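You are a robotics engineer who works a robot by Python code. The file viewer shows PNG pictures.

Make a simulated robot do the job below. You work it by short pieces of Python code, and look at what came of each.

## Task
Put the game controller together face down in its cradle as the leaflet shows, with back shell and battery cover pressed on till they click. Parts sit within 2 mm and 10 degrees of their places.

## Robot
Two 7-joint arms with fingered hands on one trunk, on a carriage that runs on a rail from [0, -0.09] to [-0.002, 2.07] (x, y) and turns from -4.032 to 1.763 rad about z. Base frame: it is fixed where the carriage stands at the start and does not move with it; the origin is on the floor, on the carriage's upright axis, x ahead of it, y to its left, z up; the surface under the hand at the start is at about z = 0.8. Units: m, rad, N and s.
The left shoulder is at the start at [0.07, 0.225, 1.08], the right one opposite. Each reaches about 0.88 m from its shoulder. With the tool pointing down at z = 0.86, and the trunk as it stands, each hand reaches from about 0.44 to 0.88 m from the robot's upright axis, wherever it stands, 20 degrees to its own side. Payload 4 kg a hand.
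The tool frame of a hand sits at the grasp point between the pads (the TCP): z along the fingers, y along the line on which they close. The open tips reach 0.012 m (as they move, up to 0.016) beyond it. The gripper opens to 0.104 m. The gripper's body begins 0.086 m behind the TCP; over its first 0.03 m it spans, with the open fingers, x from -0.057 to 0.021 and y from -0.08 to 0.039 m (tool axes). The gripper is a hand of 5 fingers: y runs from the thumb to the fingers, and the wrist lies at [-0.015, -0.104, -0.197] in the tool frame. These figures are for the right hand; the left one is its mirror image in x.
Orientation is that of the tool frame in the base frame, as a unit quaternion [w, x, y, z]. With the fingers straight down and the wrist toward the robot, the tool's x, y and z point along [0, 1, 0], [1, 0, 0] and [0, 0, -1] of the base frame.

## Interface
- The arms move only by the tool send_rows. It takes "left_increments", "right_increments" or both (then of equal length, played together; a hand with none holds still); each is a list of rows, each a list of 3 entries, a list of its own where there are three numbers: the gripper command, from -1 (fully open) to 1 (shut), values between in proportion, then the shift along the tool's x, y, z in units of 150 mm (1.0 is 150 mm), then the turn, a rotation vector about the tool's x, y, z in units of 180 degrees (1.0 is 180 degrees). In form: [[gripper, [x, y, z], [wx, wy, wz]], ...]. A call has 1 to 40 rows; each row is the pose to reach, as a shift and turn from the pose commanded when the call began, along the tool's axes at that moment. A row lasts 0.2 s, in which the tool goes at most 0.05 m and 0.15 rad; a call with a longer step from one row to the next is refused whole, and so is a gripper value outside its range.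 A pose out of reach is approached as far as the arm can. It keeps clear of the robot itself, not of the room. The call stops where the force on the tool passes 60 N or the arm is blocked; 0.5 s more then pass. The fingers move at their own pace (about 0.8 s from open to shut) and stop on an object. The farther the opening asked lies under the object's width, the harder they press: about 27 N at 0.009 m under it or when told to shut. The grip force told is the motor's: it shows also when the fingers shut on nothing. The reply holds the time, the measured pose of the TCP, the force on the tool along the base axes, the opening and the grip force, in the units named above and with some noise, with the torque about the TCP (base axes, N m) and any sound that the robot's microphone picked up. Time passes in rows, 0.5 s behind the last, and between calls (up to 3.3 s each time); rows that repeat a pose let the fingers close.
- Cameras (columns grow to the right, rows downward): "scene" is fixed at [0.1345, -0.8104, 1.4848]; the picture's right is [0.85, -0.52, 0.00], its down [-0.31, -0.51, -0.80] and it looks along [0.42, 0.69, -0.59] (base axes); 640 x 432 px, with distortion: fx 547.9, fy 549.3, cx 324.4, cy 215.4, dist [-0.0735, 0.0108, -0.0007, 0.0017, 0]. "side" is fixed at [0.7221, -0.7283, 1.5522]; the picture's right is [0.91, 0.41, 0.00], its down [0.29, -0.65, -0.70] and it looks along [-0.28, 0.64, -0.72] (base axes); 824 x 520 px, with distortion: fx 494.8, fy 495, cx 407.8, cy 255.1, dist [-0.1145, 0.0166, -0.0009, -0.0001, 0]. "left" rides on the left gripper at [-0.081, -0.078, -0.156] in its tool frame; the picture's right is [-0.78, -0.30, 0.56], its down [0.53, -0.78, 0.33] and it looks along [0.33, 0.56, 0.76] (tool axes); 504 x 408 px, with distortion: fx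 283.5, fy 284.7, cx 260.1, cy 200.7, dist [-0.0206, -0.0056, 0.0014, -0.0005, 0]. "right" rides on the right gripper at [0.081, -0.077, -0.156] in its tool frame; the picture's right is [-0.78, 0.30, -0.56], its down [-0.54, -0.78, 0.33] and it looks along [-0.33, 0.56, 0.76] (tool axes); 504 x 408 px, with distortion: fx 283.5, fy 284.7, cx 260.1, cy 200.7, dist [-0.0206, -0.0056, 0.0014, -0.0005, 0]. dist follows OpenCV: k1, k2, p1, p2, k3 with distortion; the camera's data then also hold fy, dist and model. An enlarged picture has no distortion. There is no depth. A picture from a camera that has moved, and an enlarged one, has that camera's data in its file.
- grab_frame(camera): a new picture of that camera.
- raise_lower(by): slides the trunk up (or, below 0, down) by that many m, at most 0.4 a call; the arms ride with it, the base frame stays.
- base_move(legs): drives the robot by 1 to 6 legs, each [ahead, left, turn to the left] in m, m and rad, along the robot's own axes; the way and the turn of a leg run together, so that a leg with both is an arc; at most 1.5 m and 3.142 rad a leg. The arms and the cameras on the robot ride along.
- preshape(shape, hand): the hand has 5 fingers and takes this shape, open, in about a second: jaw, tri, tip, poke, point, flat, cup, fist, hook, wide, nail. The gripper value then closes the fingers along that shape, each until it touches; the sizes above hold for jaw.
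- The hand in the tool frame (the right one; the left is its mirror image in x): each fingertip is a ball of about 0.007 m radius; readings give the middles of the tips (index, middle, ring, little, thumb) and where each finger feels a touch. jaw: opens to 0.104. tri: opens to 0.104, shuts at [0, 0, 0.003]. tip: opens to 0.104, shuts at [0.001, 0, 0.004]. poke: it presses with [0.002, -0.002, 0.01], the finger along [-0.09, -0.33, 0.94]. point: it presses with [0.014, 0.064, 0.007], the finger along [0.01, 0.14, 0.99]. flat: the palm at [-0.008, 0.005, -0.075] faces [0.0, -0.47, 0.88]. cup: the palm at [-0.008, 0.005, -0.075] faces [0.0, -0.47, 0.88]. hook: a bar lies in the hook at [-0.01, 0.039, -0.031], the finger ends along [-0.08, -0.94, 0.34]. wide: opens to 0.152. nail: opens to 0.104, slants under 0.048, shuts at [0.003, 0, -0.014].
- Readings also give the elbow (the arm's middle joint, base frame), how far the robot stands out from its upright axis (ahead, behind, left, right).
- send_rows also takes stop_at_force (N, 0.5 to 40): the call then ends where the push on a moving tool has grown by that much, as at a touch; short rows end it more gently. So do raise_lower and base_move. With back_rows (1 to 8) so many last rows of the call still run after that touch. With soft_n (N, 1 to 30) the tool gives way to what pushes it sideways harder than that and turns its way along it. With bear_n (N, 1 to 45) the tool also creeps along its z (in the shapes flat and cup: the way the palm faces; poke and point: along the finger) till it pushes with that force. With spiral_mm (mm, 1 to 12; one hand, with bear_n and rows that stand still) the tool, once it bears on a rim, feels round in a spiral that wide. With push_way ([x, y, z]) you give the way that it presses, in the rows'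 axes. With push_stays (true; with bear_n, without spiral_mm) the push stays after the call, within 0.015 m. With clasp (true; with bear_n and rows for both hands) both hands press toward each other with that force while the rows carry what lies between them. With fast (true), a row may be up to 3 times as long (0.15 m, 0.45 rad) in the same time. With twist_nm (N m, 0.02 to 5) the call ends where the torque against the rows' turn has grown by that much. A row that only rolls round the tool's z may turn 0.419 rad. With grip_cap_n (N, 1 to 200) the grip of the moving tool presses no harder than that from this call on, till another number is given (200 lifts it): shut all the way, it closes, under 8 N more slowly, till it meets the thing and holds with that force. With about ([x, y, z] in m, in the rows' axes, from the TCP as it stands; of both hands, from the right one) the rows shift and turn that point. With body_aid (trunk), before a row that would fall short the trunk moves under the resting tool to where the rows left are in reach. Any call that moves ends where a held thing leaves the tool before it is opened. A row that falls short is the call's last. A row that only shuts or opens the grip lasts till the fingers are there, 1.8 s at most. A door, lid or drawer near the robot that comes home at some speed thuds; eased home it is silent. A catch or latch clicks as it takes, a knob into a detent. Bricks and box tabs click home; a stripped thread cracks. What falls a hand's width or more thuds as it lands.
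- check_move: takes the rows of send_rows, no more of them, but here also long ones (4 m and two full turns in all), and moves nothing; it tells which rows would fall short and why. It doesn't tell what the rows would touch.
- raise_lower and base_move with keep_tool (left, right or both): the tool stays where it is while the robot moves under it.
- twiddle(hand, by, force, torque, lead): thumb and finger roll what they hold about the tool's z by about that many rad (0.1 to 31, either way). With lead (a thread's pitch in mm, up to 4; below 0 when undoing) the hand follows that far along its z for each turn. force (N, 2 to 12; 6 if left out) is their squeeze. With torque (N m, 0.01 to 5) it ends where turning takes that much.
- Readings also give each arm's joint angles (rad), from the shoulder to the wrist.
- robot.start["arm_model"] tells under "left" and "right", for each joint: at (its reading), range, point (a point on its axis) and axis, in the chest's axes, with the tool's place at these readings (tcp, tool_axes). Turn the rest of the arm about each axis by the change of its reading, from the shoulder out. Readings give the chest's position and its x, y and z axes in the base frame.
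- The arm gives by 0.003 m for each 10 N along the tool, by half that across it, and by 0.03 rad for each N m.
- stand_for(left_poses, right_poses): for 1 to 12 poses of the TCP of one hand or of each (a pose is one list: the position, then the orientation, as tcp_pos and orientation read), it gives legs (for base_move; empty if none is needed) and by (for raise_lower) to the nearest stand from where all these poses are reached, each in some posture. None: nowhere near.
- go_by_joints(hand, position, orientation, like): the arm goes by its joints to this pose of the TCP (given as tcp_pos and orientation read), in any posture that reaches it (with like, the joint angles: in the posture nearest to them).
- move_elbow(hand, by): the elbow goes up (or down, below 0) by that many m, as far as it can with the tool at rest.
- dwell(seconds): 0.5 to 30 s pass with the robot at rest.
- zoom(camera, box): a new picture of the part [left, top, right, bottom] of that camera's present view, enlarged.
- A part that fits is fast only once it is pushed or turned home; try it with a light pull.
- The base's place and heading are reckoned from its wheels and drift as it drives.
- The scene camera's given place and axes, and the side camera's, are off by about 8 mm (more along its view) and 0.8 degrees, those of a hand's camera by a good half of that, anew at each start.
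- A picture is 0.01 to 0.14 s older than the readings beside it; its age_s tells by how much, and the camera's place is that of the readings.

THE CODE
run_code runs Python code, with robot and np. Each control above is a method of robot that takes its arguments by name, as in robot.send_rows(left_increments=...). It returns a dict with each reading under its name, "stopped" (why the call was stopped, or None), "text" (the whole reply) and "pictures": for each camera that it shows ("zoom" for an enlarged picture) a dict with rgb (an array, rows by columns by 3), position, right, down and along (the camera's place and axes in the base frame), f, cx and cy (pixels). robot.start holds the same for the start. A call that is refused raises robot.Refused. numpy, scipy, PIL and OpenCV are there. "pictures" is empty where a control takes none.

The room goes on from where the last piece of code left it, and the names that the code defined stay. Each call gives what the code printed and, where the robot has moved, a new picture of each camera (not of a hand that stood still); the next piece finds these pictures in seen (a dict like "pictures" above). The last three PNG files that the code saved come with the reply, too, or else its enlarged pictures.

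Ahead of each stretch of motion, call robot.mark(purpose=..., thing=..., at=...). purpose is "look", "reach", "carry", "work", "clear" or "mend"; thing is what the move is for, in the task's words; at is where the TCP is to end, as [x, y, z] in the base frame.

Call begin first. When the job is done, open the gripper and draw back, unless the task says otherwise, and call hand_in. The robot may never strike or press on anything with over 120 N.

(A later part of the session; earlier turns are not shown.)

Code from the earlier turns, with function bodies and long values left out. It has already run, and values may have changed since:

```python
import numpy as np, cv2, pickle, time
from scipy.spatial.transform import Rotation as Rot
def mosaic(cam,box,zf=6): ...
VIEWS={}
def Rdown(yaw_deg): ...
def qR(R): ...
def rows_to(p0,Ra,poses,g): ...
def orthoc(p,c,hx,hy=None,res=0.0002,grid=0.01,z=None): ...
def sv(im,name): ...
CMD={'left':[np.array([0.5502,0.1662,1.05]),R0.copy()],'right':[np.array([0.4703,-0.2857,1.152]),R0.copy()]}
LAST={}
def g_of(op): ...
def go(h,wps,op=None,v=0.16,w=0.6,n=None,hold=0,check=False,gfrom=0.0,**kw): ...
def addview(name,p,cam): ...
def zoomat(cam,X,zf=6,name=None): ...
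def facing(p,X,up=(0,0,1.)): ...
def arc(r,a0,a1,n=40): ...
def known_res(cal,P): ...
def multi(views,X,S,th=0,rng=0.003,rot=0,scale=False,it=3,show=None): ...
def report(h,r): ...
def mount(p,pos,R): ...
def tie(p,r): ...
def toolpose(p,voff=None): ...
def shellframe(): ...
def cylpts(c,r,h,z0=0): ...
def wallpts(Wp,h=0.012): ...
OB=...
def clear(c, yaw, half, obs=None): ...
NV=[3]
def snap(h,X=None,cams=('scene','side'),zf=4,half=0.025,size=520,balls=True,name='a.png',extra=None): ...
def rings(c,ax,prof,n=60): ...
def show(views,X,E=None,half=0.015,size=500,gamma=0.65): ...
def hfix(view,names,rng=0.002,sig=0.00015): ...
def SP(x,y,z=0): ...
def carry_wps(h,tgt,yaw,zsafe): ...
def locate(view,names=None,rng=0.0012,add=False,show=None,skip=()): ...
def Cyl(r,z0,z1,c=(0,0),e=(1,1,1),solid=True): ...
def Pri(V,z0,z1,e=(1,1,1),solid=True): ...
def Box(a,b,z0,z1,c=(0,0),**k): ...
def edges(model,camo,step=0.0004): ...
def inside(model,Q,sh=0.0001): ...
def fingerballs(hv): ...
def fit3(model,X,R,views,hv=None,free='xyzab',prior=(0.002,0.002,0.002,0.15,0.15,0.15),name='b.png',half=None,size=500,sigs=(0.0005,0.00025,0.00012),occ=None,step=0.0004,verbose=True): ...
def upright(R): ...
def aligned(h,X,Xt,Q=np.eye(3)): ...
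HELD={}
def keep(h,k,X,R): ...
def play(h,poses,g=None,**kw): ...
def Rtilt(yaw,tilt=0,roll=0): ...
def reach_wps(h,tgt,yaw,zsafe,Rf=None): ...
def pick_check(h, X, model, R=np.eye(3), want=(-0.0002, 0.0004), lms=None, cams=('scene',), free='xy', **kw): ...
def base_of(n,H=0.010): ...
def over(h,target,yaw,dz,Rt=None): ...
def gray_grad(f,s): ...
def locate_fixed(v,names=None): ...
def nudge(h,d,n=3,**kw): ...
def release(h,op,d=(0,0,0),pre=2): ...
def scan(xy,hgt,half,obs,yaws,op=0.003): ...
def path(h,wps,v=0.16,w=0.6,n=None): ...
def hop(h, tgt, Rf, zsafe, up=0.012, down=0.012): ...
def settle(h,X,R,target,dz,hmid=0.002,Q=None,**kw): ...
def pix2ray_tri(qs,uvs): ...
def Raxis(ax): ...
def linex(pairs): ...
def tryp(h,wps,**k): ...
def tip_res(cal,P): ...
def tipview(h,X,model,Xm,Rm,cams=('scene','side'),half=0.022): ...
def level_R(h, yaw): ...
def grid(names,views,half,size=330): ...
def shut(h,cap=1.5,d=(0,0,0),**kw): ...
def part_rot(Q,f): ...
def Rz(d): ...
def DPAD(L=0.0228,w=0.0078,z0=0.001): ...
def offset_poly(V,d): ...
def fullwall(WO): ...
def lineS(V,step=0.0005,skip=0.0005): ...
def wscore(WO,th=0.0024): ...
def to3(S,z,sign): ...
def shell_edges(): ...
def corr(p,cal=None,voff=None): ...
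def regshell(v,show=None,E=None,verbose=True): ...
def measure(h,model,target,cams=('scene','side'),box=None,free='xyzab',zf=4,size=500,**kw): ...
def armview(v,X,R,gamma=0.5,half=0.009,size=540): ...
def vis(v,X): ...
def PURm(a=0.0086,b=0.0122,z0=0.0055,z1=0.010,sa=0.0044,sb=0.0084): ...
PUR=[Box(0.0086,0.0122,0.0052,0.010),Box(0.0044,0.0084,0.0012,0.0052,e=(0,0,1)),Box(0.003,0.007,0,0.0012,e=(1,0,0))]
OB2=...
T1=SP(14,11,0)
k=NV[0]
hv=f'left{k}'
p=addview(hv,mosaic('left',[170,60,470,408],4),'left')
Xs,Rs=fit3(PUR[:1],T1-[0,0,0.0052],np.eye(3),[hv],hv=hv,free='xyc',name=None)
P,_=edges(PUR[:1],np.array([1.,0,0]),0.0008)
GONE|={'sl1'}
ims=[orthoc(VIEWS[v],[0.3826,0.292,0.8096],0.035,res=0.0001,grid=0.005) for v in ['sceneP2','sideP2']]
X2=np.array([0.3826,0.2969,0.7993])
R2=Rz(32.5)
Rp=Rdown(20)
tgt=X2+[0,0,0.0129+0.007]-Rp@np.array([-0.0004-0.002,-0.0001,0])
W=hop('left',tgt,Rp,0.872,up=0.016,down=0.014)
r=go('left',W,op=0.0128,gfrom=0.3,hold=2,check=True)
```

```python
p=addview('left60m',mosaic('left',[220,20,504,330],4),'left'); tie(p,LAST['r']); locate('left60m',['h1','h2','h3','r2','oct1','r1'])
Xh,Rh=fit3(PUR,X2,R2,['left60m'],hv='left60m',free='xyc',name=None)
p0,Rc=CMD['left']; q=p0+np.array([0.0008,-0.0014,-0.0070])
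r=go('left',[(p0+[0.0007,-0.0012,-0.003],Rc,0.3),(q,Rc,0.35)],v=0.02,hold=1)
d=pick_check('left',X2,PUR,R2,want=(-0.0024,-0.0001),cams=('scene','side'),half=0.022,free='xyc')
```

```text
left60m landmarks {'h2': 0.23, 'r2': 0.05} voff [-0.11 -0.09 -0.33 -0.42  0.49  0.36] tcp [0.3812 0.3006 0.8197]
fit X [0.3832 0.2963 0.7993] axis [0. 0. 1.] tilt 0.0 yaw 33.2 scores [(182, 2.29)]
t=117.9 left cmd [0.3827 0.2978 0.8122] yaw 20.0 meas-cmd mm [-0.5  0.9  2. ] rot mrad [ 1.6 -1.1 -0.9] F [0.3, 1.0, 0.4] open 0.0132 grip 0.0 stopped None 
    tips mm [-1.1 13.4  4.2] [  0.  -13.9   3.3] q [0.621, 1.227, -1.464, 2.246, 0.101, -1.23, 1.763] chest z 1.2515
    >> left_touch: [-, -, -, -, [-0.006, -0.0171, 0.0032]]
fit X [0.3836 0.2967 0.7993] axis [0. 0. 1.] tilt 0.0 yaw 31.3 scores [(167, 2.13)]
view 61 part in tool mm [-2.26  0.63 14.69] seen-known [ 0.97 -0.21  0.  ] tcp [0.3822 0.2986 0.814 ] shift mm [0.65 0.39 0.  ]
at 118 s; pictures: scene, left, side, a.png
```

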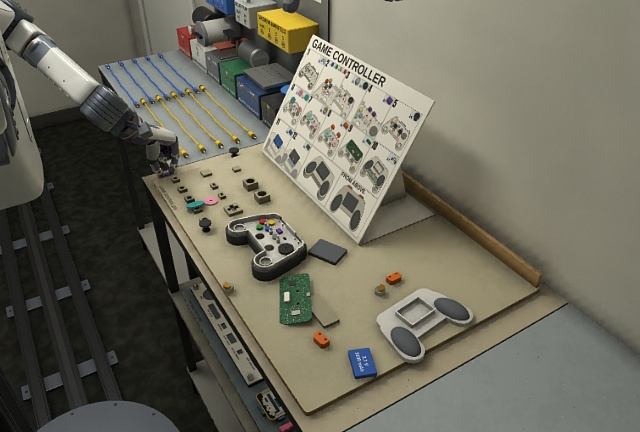

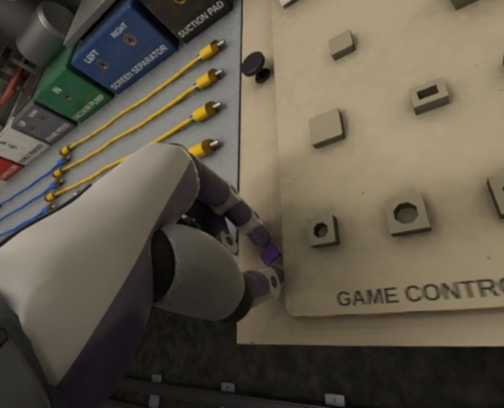

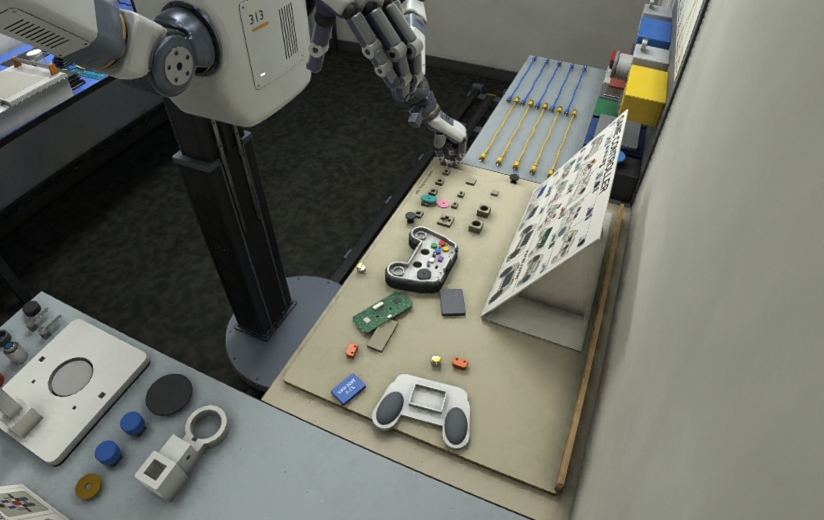

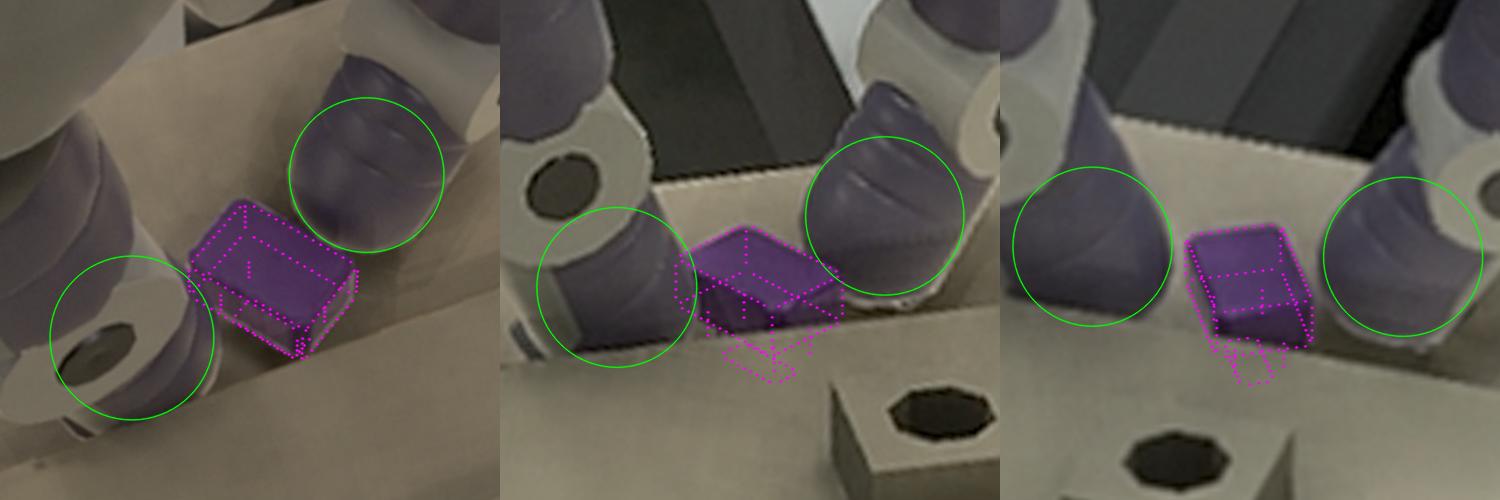

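```python
r=shut('left',1.5,np.array([0.0003,0.0008,-0.0012]))
k=snap('left',X2+[0,0,0.006],half=0.02,balls=False)
X,R=fit3(PUR,X2+[0.0003,0,0],Rz(28),[f'left{k}',f'scene{k}',f'side{k}'],hv=f'left{k}',free='xyzabc'); keep('left',k,X,R); print(HELD['left'][0]*1e3)
```

```text
t=119.3 left cmd [0.383  0.2986 0.811 ] yaw 20.0 meas-cmd mm [-0.6  0.5  2.9] rot mrad [-1.1 -1.6 -0.9] F [-1.2, 0.1, 3.6] open 0.0002 grip 1.3 stopped None 
    tips mm [-0.8 11.3  5.6] [ 0.1 -9.9  3.6] q [0.621, 1.227, -1.464, 2.243, 0.101, -1.227, 1.765] chest z 1.2515
    >> left_mean force: [-0.55, 0.01, 2.91] | left_touch: [[-0.0007, 0.0072, 0.006], -, -, -, [-0.0008, -0.0091, 0.0096]] | right_mean force: [-0.05, 0.03, 0.09]
snap 62 tcp [0.3825 0.299  0.8136]
fit X [0.3832 0.2963 0.7998] axis [ 0.019 -0.011  1.   ] tilt 1.3 yaw 20.7 scores [(116, 1.6), (151, 1.41), (154, 1.49)]
[-2.8016 -0.2399 13.8878]
at 119 s; pictures: scene, left, side, a.png, b.png
```

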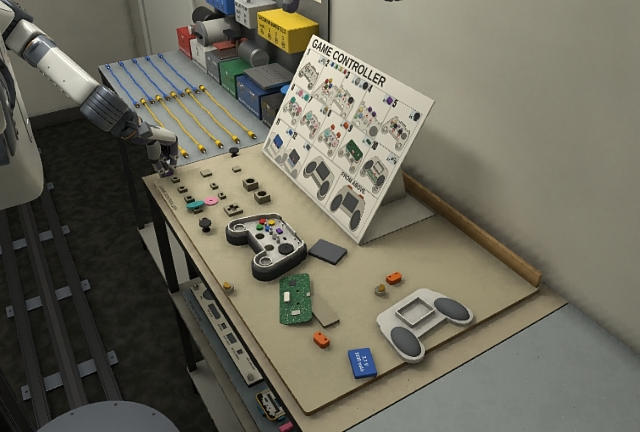

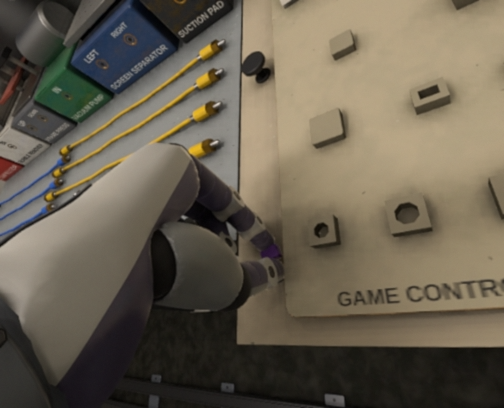

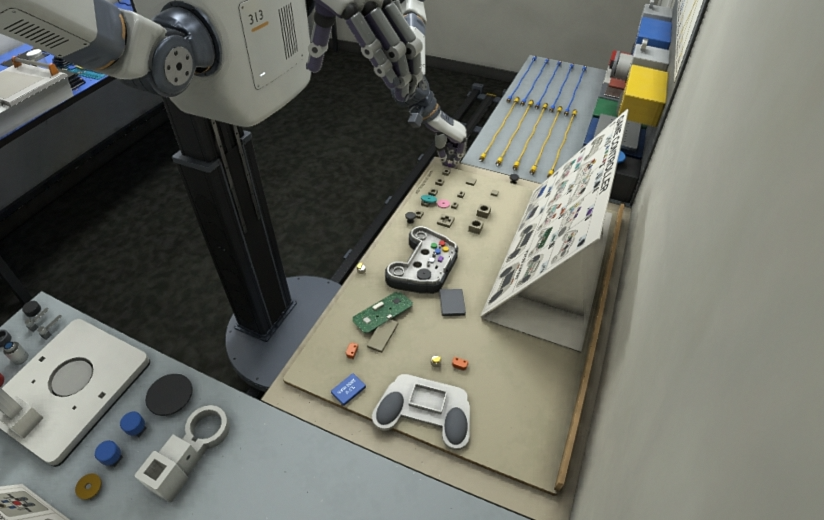

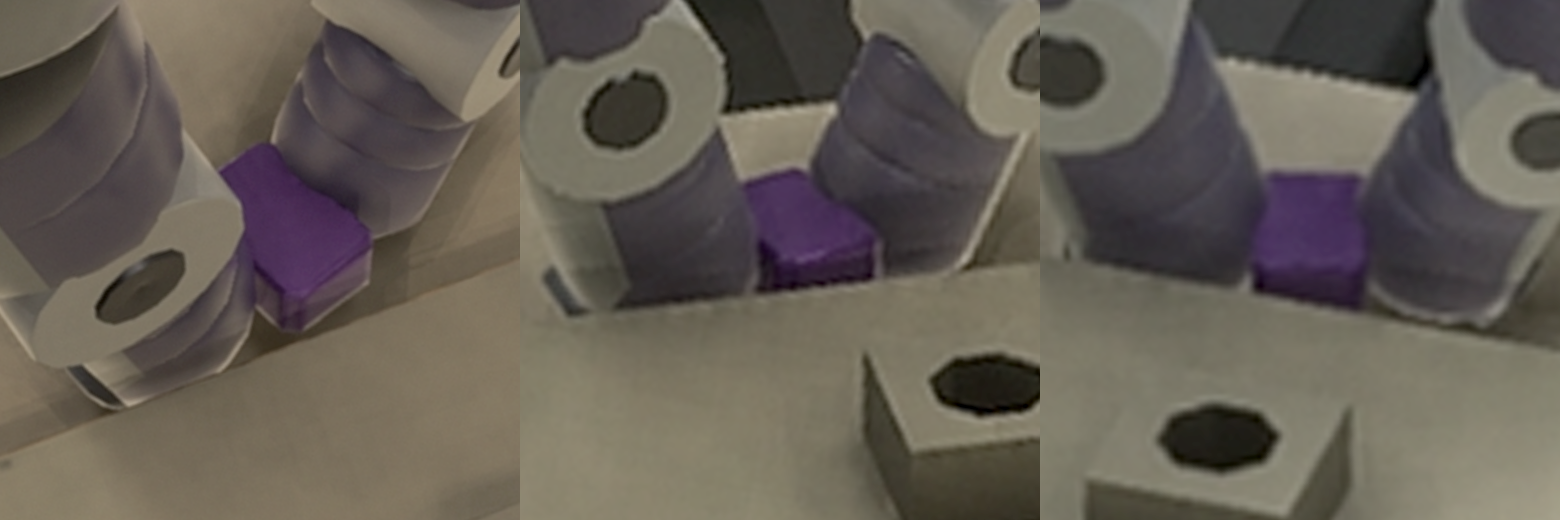

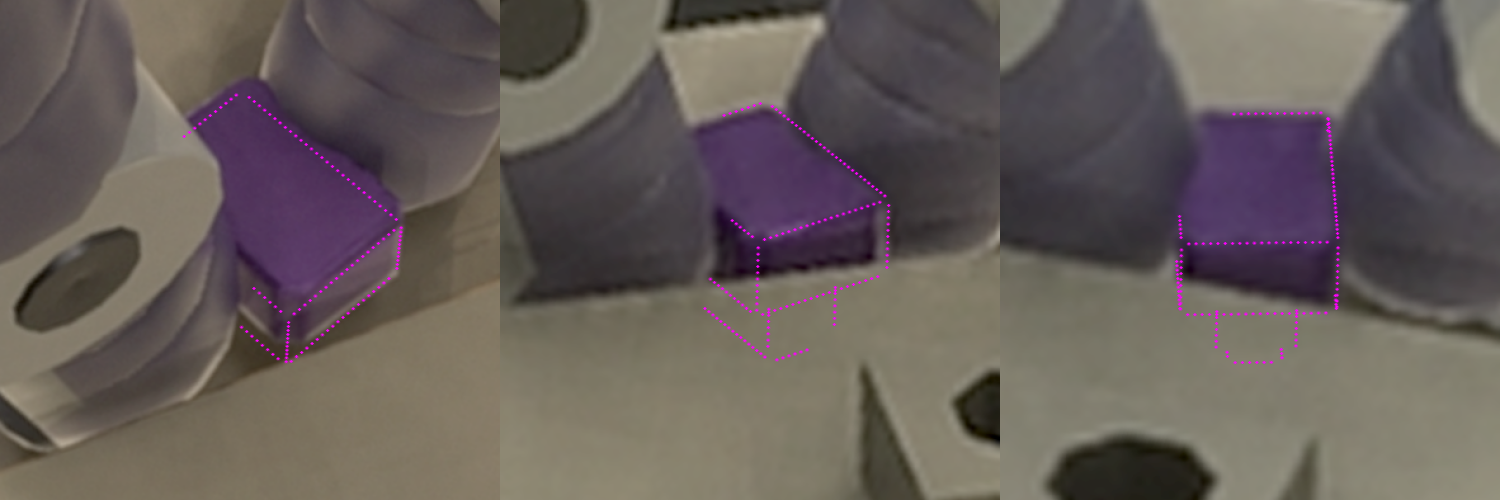

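```python
TP=np.array([0.556,0.005,0.8097])
Rt=Rdown(25)
tgt=over('left',TP,0,0.0005,Rt); print(tgt)
robot.mark(purpose='carry',thing='second purple button',at=tgt.tolist())
r=go('left',hop('left',tgt,Rt,0.866,up=0.02,down=0.012),hold=2,check=True,grip_cap_n=2.5)
if r:
    k=snap('left',TP+[0,0,0.006],half=0.02,balls=False,name=None)
    t,Rt=toolpose(VIEWS[f'left{k}'])
    X,R=fit3(PUR,t+Rt@HELD['left'][0],Rt@HELD['left'][1],[f'left{k}',f'scene{k}',f'side{k}'],hv=f'left{k}',free='xyzabc',half=0.016); keep('left',k,X,R); print(HELD['left'][0]*1e3,(X-TP)*1e3)
```

```text
[0.555  0.0076 0.8241]
t=123.4 left cmd [0.555  0.0076 0.8241] yaw 25.0 meas-cmd mm [-0.6  0.7  0.5] rot mrad [-0.5 -4.4  1.2] F [0.1, 0.6, -0.1] open 0.0035 grip 2.5 stopped None 
    tips mm [-1.1 11.6  3.9] [ 0.8 -9.1  3.2] q [0.897, 0.208, -1.391, 1.506, 0.271, -1.614, 1.677] chest z 1.2507
    >> left_mean force: [0.0, 0.06, -0.41] | left_touch: [[-0.0014, 0.006, 0.0049], -, -, -, [0.0009, -0.0026, 0.004]] | right_mean force: [0.07, 0.08, -0.16]
snap 63 tcp [0.5542 0.0083 0.8246]
fit X [0.5551 0.0057 0.8133] axis [0.083 0.033 0.996] tilt 5.1 yaw 26.6 scores [(119, 2.0), (126, 1.63), (134, 1.79)]
[-2.766  -0.272  11.3595] [-0.8672  0.6679  3.572 ]
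at 123 s; pictures: scene, left, side, b.png
```

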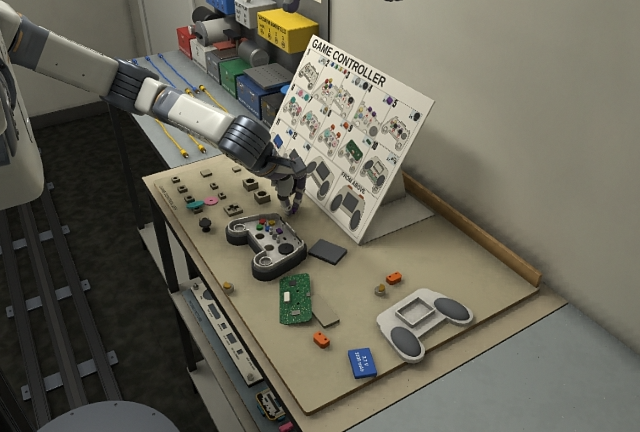

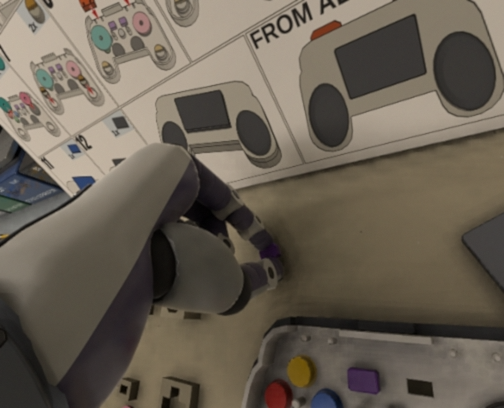

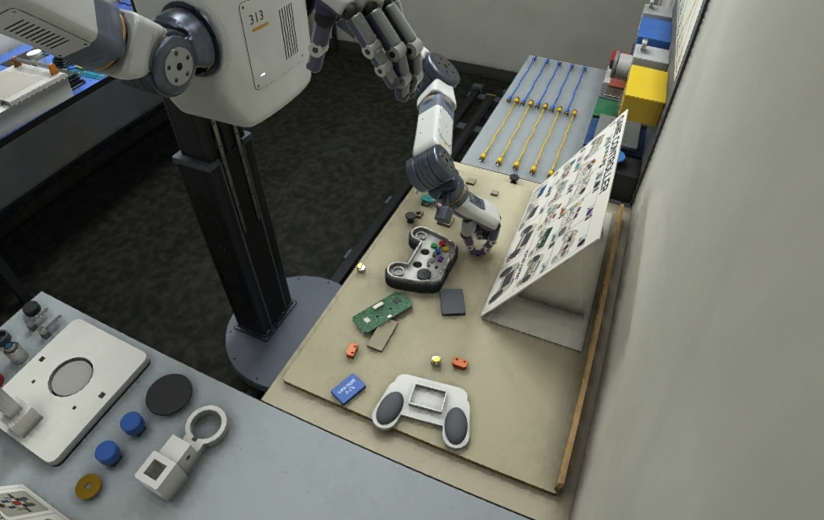

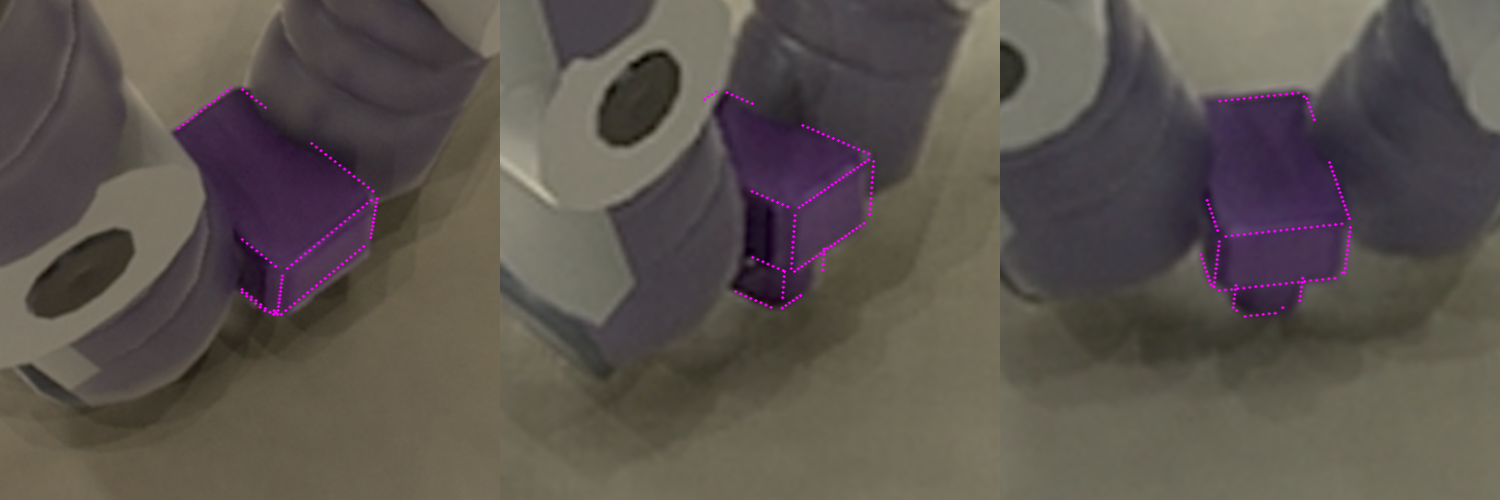

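```python
pt,Rn=aligned('left',X,X-[0,0,0.0033],part_rot(upright(R),0.4))
r=go('left',[(pt,Rn,0.5)],v=0.02,w=0.2,hold=1)
k=snap('left',TP+[0,0,0.006],half=0.02,balls=False,name=None)
t,Rt=toolpose(VIEWS[f'left{k}'])
X,R=fit3(PUR,t+Rt@HELD['left'][0],Rt@HELD['left'][1],[f'left{k}',f'scene{k}',f'side{k}'],hv=f'left{k}',free='xyzabc',half=0.016); keep('left',k,X,R); print(HELD['left'][0]*1e3,(X-TP)*1e3)
```

```text
t=124.5 left cmd [0.5547 0.0075 0.8208] yaw 25.0 meas-cmd mm [-1.2  1.1  1.5] rot mrad [-2.8  0.8 -4.4] F [-0.4, 0.1, 1.5] open 0.0035 grip 2.5 stopped None 
    tips mm [-1.1 11.6  3.9] [ 1.4 -8.6  2.9] q [0.89, 0.204, -1.408, 1.506, 0.234, -1.614, 1.695] chest z 1.2507
    >> left_touch: [[0.0002, 0.0064, 0.0042], -, -, -, [-0.0006, -0.0063, 0.0051]]
snap 64 tcp [0.5535 0.0083 0.8222]
fit X [0.5555 0.0066 0.8098] axis [ 0.078 -0.014  0.997] tilt 4.6 yaw 21.4 scores [(112, 1.9), (123, 1.39), (126, 1.85)]
[-2.3568  0.6412 12.4072] [-0.5316  1.5649  0.0833]
at 124 s; pictures: scene, side, b.png
```

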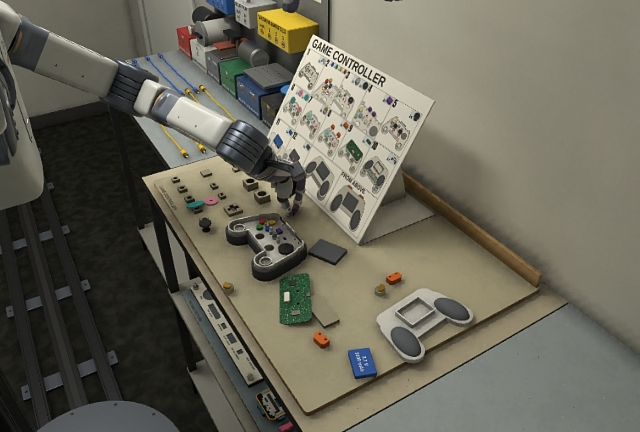

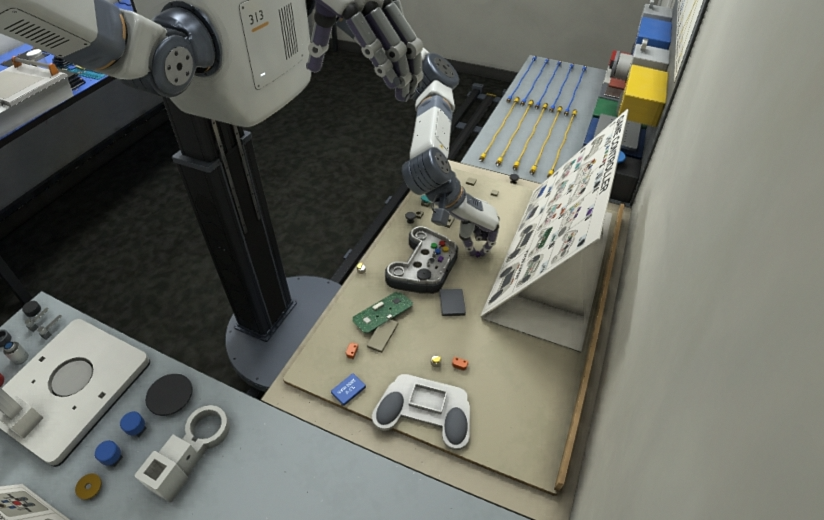

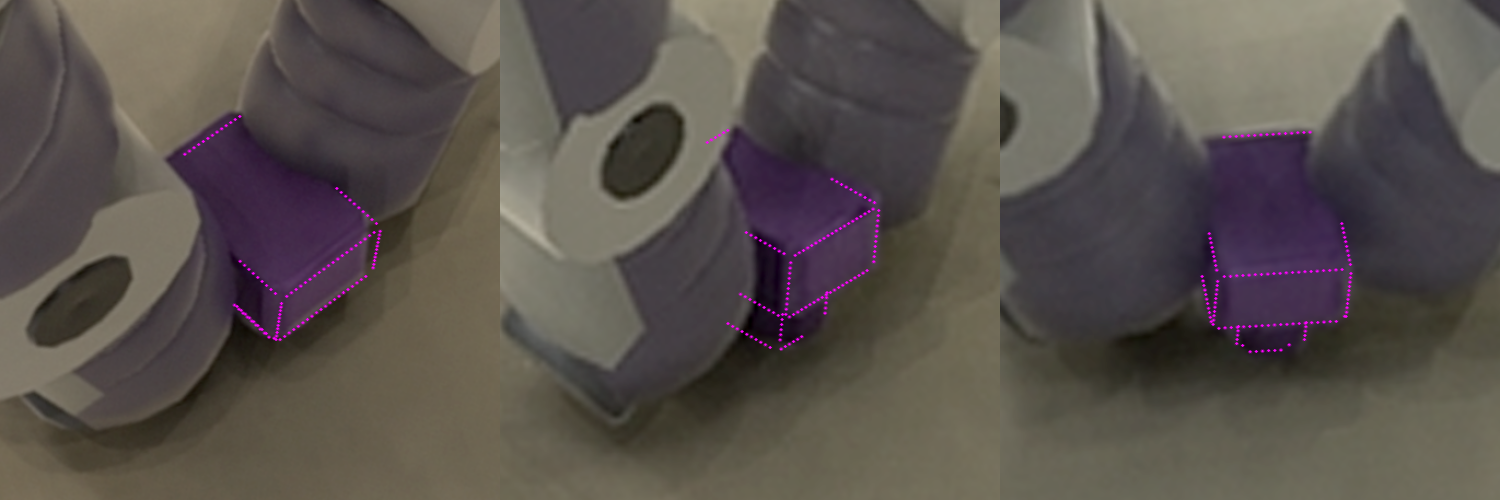

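```python
r=release('left',0.012,(0,0,0.3),pre=1)
k=snap('left',TP+[0,0,0.006],half=0.02,balls=False,name=None)
X,R=fit3(PUR,X,Rz(23),[f'left{k}',f'scene{k}',f'side{k}'],hv=f'left{k}',free='xyzabc',half=0.016)
```

```text
t=125.9 left cmd [0.5547 0.0075 0.8211] yaw 25.0 meas-cmd mm [-1.   1.2  1.1] rot mrad [-5.6  0.2 -1.7] F [0.7, 1.6, 2.4] open 0.009 grip 0.0 stopped None 
    tips mm [ 0.9 14.   4.9] [  1.  -12.5   3.4] q [0.89, 0.204, -1.407, 1.506, 0.236, -1.614, 1.695] chest z 1.2507
    >> left_touch: [-, -, -, -, [-0.0016, -0.0151, 0.0123]]
snap 65 tcp [0.5536 0.0084 0.8221]
fit X [0.5561 0.0072 0.8094] axis [ 0.006 -0.052  0.999] tilt 3.0 yaw 23.7 scores [(167, 1.76), (171, 1.69), (200, 2.07)]
at 126 s; pictures: scene, left, side, b.png
```

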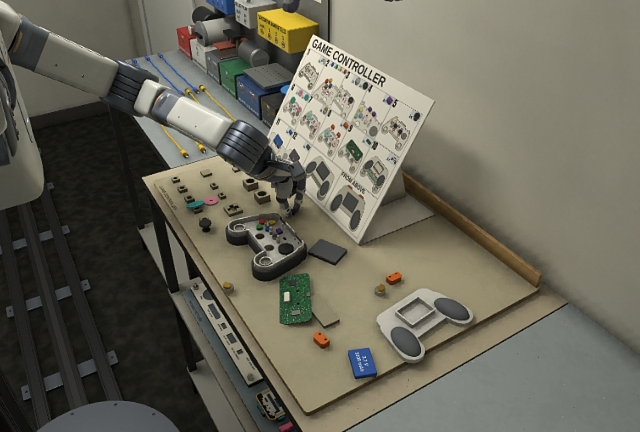

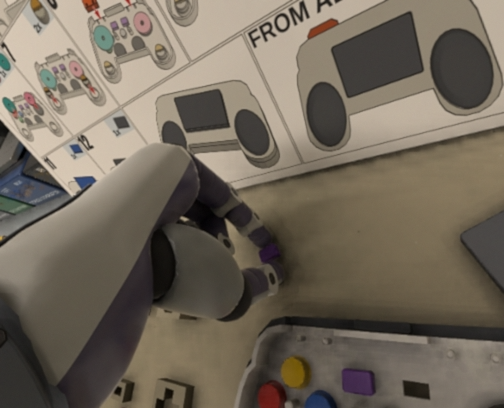

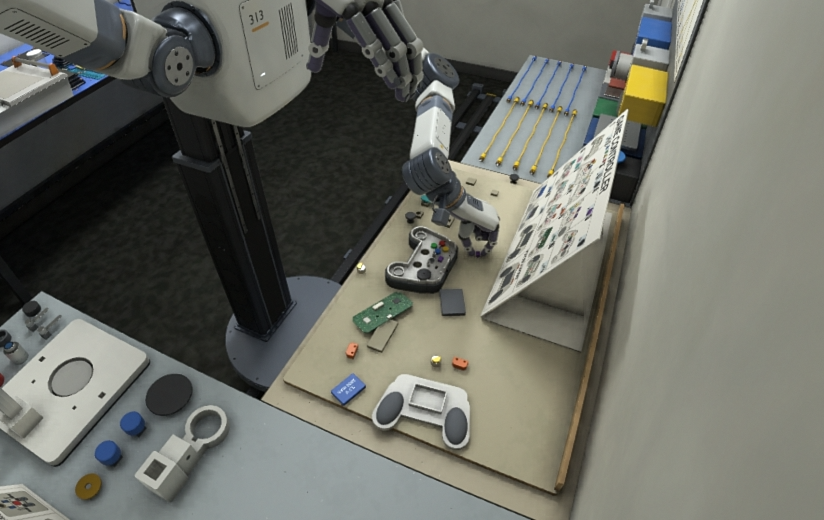

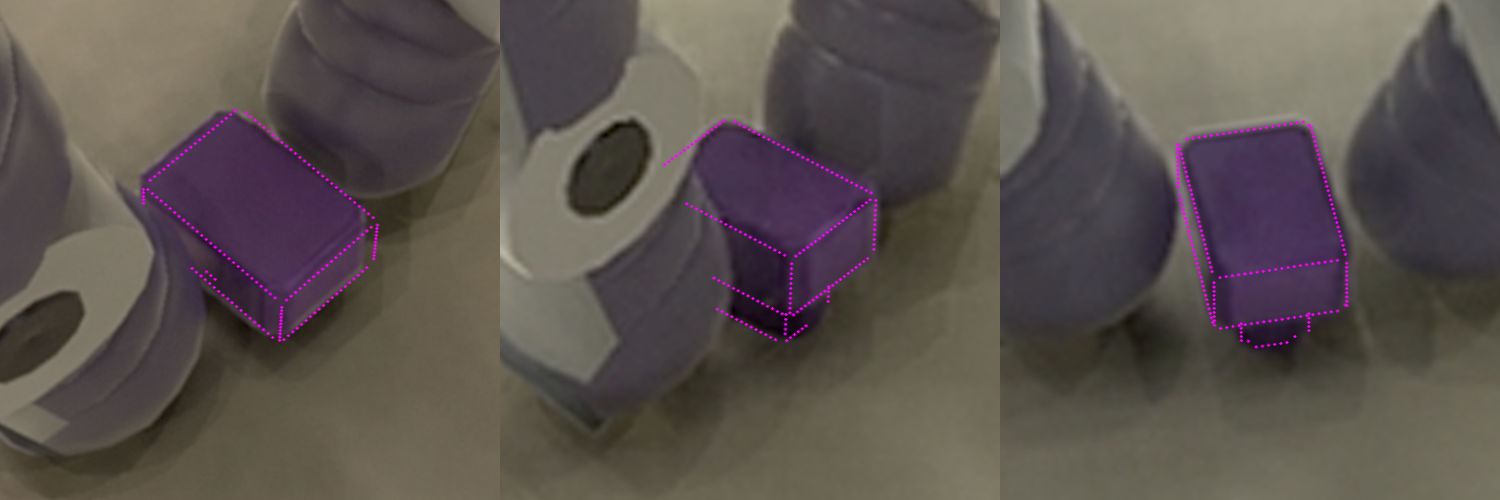

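```python
X2,R2=fit3(PUR,[0.5560,0.0068,0.8096],Rz(23.7),[f'scene{k}',f'side{k}'],free='xyc',name=None)
yw=np.degrees(np.arctan2(R2[1,0],R2[0,0]))-90
Rp=Rdown(yw); p0,R0_=CMD['left']
tgt=X2+[0,0,0.0128]-Rp@np.array([-0.0004,-0.0001,0])
robot.mark(purpose='reach',thing='second purple button',at=tgt.tolist())
r=go('left',[(p0+[0,0,0.004],R0_,0.5),(tgt+[0,0,0.010],yw+60),(tgt+[0,0,0.008],yw+12),(tgt,Rp,0.6)],op=None,hold=2,check=True,w=0.65) if False else None
poses=path('left',[(p0+[0,0,0.004],R0_,0.5),(tgt+[0,0,0.010],yw+60),(tgt+[0,0,0.008],yw+12),(tgt,Rp,0.6)],0.16,0.65); poses+=[poses[-1]]*2
c=robot.check_move(left_increments=rows_to(*CMD['left'],poses,g_of(0.021))); print(c['text'].split('\n')[0])
if 'every row is in reach' in c['text']:
    r=play('left',poses,g_of(0.021))
    d=pick_check('left',X2,PUR,R2,want=(-0.0004,-0.0001),cams=('scene','side'),half=0.022,free='xyc')
```

```text
fit X [0.5562 0.0067 0.8096] axis [0. 0. 1.] tilt 0.0 yaw 22.4 scores [(217, 1.56), (204, 1.98)]
every row is in reach
t=130.3 left cmd [0.5566 0.0068 0.8224] yaw -67.6 meas-cmd mm [-0.9  0.1  0.3] rot mrad [ 2.4 -1.6 -0.1] F [-0.3, 0.3, 0.6] open 0.0247 grip 0.1 stopped None 
    tips mm [-0.1 16.8  3.9] [  0.2 -18.5   3.3] q [1.196, 0.457, -1.709, 1.419, 1.415, -0.592, -0.236] chest z 1.2507
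    >> left_mean force: [-0.33, -0.37, 0.4] | right_mean force: [-0.25, -0.13, 0.11]
fit X [0.5553 0.0066 0.8096] axis [0. 0. 1.] tilt 0.0 yaw 23.9 scores [(180, 1.94)]
view 66 part in tool mm [-0.39 -0.21 13.13] seen-known [-0.89 -0.11  0.  ] tcp [0.5557 0.0066 0.8227] shift mm [0.01 0.1  0.  ]
at 130 s; pictures: scene, left, side, a.png
```

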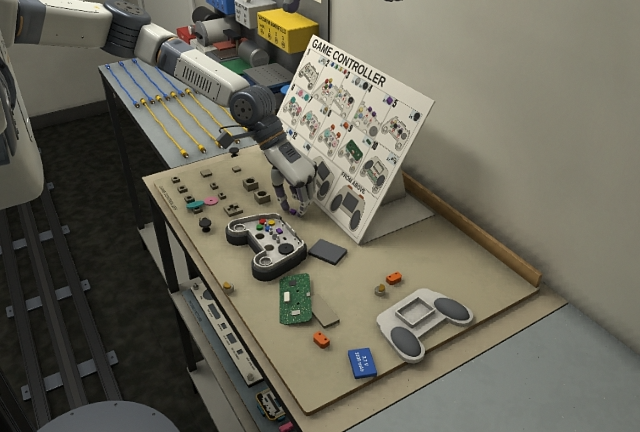

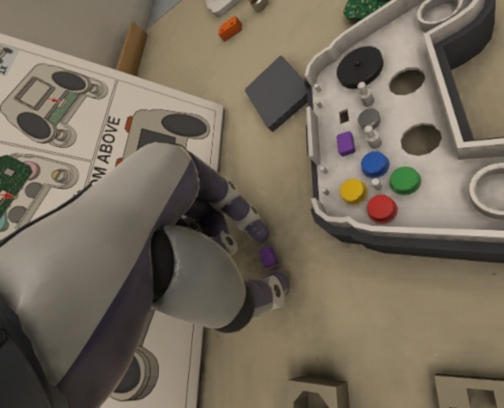

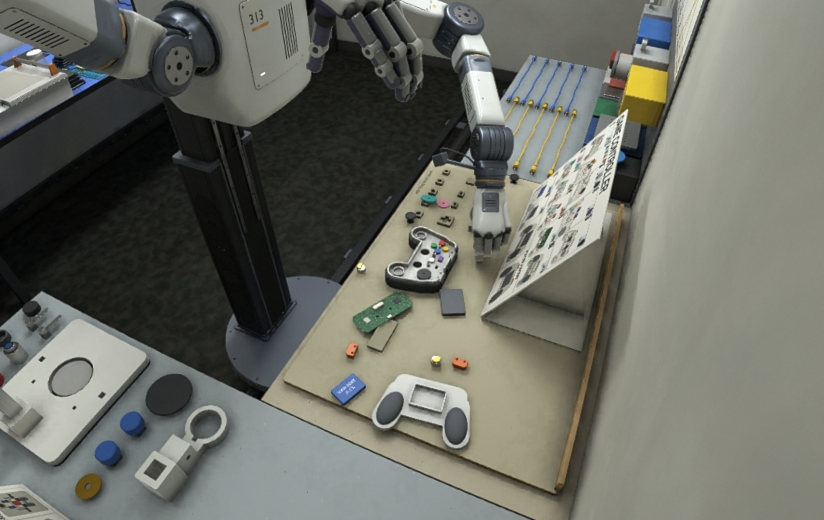

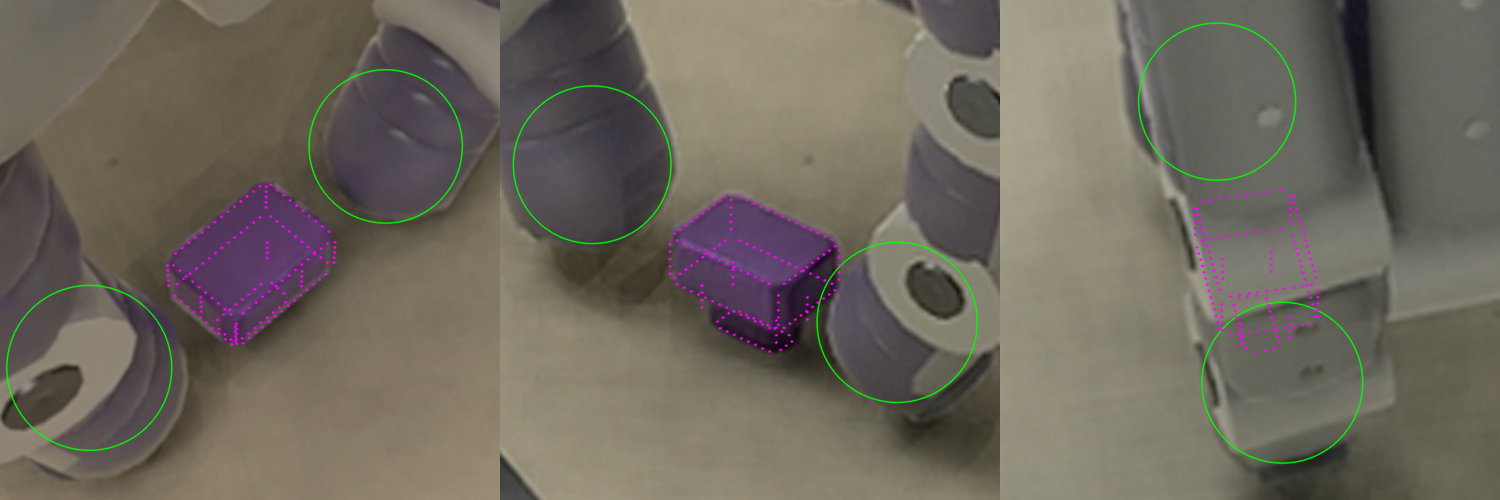

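```python
r=shut('left',1.5,np.array([0,0.0001,-0.0002]))
k=snap('left',X2+[0,0,0.006],half=0.02,balls=False,name=None,cams=('scene',))
X,R=fit3(PUR,X2,R2,[f'left{k}',f'scene{k}'],hv=f'left{k}',free='xyzabc',half=0.016,size=700); keep('left',k,X,R); print(HELD['left'][0]*1e3)
```

```text
t=131.6 left cmd [0.5566 0.0069 0.8222] yaw -67.6 meas-cmd mm [-1.4 -0.3 -0.3] rot mrad [ 2.3 -1.6  1.9] F [0.3, 0.3, 0.2] open 0.0127 grip 2.2 stopped None 
    tips mm [-2.  12.8  4. ] [ -0.8 -12.7   2.8] q [1.194, 0.457, -1.709, 1.417, 1.414, -0.592, -0.236] chest z 1.2506
    >> left_touch: [[-0.0013, 0.0069, 0.0037], -, -, -, [-0.0003, -0.0062, 0.0031]]
snap 67 tcp [0.5552 0.0068 0.822 ]
fit X [0.5548 0.0053 0.8115] axis [ 0.021 -0.013  1.   ] tilt 1.4 yaw 23.4 scores [(108, 2.2), (120, 2.1)]
[-0.9757  1.1914 10.4271]
at 132 s; pictures: scene, left, side, b.png
```

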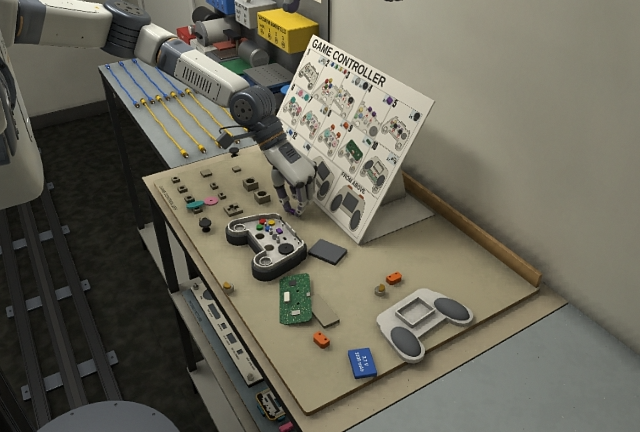

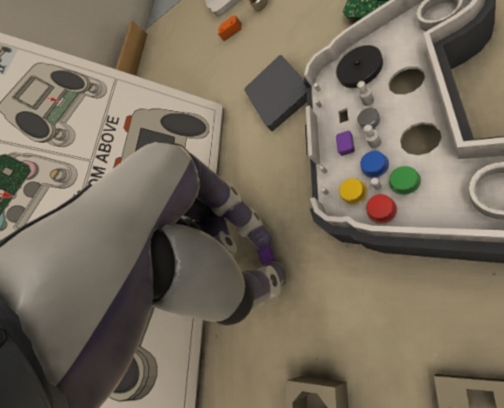

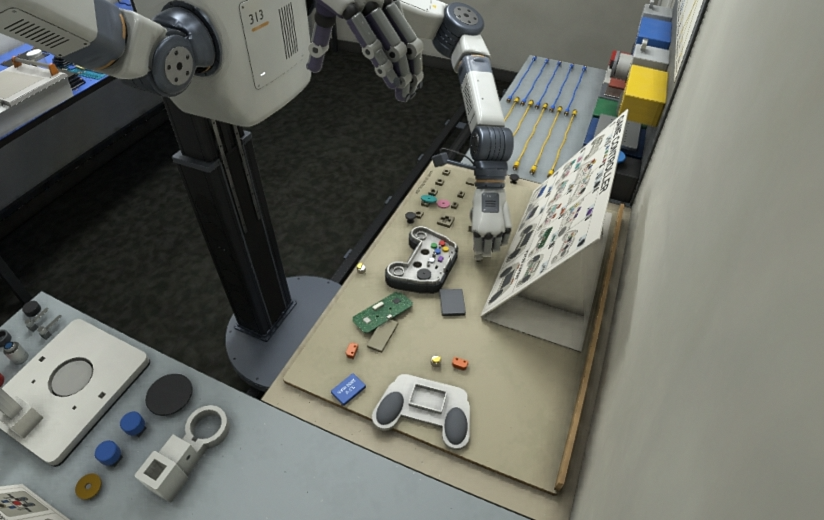

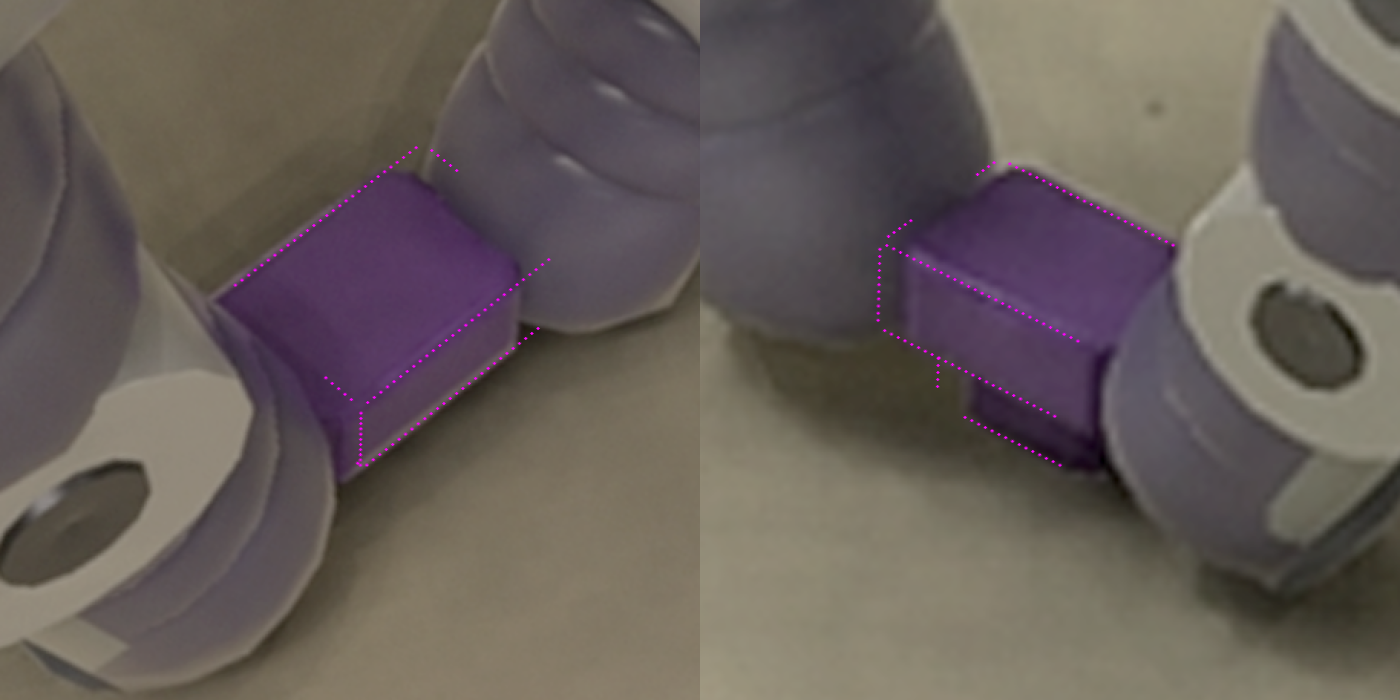

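```python
p=addview('left67',mosaic('left',[220,0,504,330],4),'left'); tie(p,LAST['r']); regshell('left67')
X,R=fit3(PUR,X2,R2,['left67','scene67'],hv='left67',free='xyzabc',half=0.016,size=700,prior=(0.0005,0.0005,0.0002,0.06,0.06,0.06),sigs=(0.0002,0.00012)); keep('left',67,X,R); print(HELD['left'][0]*1e3)
```

```text
left67 edges 802 / 885 med err 0.08 x [ 0.08 -0.3   2.65  0.57 -0.5   0.56] tcp [0.5558 0.0063 0.8225]
fit X [0.5565 0.0064 0.8098] axis [ 0.005 -0.022  1.   ] tilt 1.3 yaw 22.1 scores [(85, 1.98), (99, 2.4)]
[ 0.6415  0.1256 12.7145]
at 132 s; pictures: b.png
```

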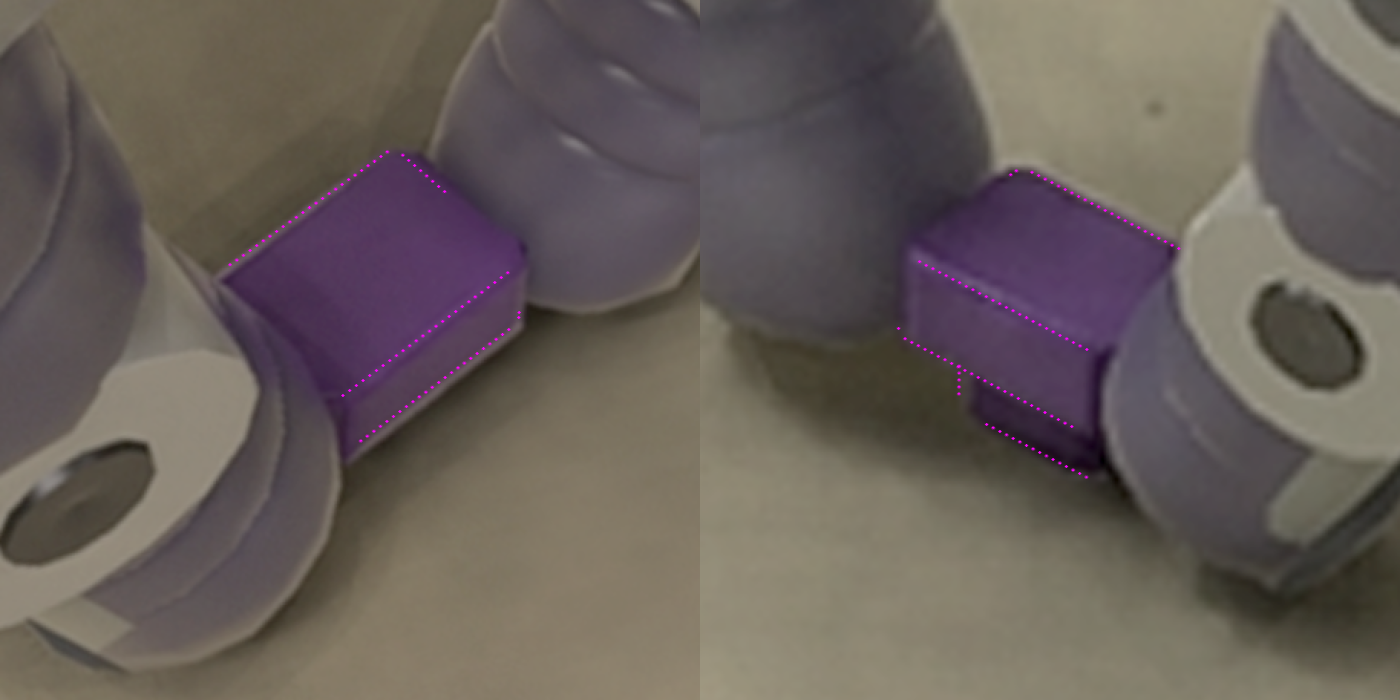

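```python
Qx=Rot.from_euler('x',4,degrees=True).as_matrix()
Rt=Qx@HELD['left'][1].T
T2=SP(14,-11,0)
tgt=over('left',T2,0,0.0075,Rt); print(tgt)
robot.mark(purpose='carry',thing='second purple button',at=(tgt-[0,0,0.004]).tolist())
r=go('left',hop('left',tgt,Rt,0.866,up=0.022,down=0.012),hold=2,check=True,grip_cap_n=2.5)
if r: X,R=measure('left',PUR,T2,cams=('side',),free='xyzabc',prior=(0.0006,0.0006,0.0004,0.04,0.04,0.04),sigs=(0.00025,0.00012),size=700)
```

```text
[ 0.4933 -0.0752  0.848 ]
t=134.2 left cmd [ 0.4933 -0.0752  0.848 ] yaw -89.5 meas-cmd mm [-0.1  1.   0.9] rot mrad [-4.4 -0.3 -1.2] F [-0.1, 0.1, -0.2] open 0.0112 grip 2.0 stopped None 
    tips mm [-1.4 12.6  3.7] [ -0.5 -11.5   3.2] q [1.23, 0.288, -1.703, 1.438, 1.56, -0.756, -0.506] chest z 1.2512
    >> left_mean force: [-0.17, -0.04, -0.51] | left_touch: [[-0.0017, 0.0067, 0.0041], -, -, -, [0.0003, -0.0056, 0.0031]] | right_mean force: [0.15, 0.01, -0.07]
left68 edges 875 / 1056 med err 0.08 x [ 0.42 -0.43  0.89  0.23 -0.89  0.29] tcp [ 0.4933 -0.0752  0.8488]
side68 edges 657 / 867 med err 0.12 x [ 0.06  0.11 -1.93] 
fit X [ 0.4937 -0.0752  0.836 ] axis [-0.005 -0.052  0.999] tilt 3.0 yaw 0.4 scores [(77, 2.4), (73, 0.55)]
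view 68 part - target mm [-0.25 -0.41  8.26] in tool [ 0.4   0.51 12.8 ] tcp-cmd [-0.01  0.03  0.87]
at 134 s; pictures: scene, left, side, b.png
```

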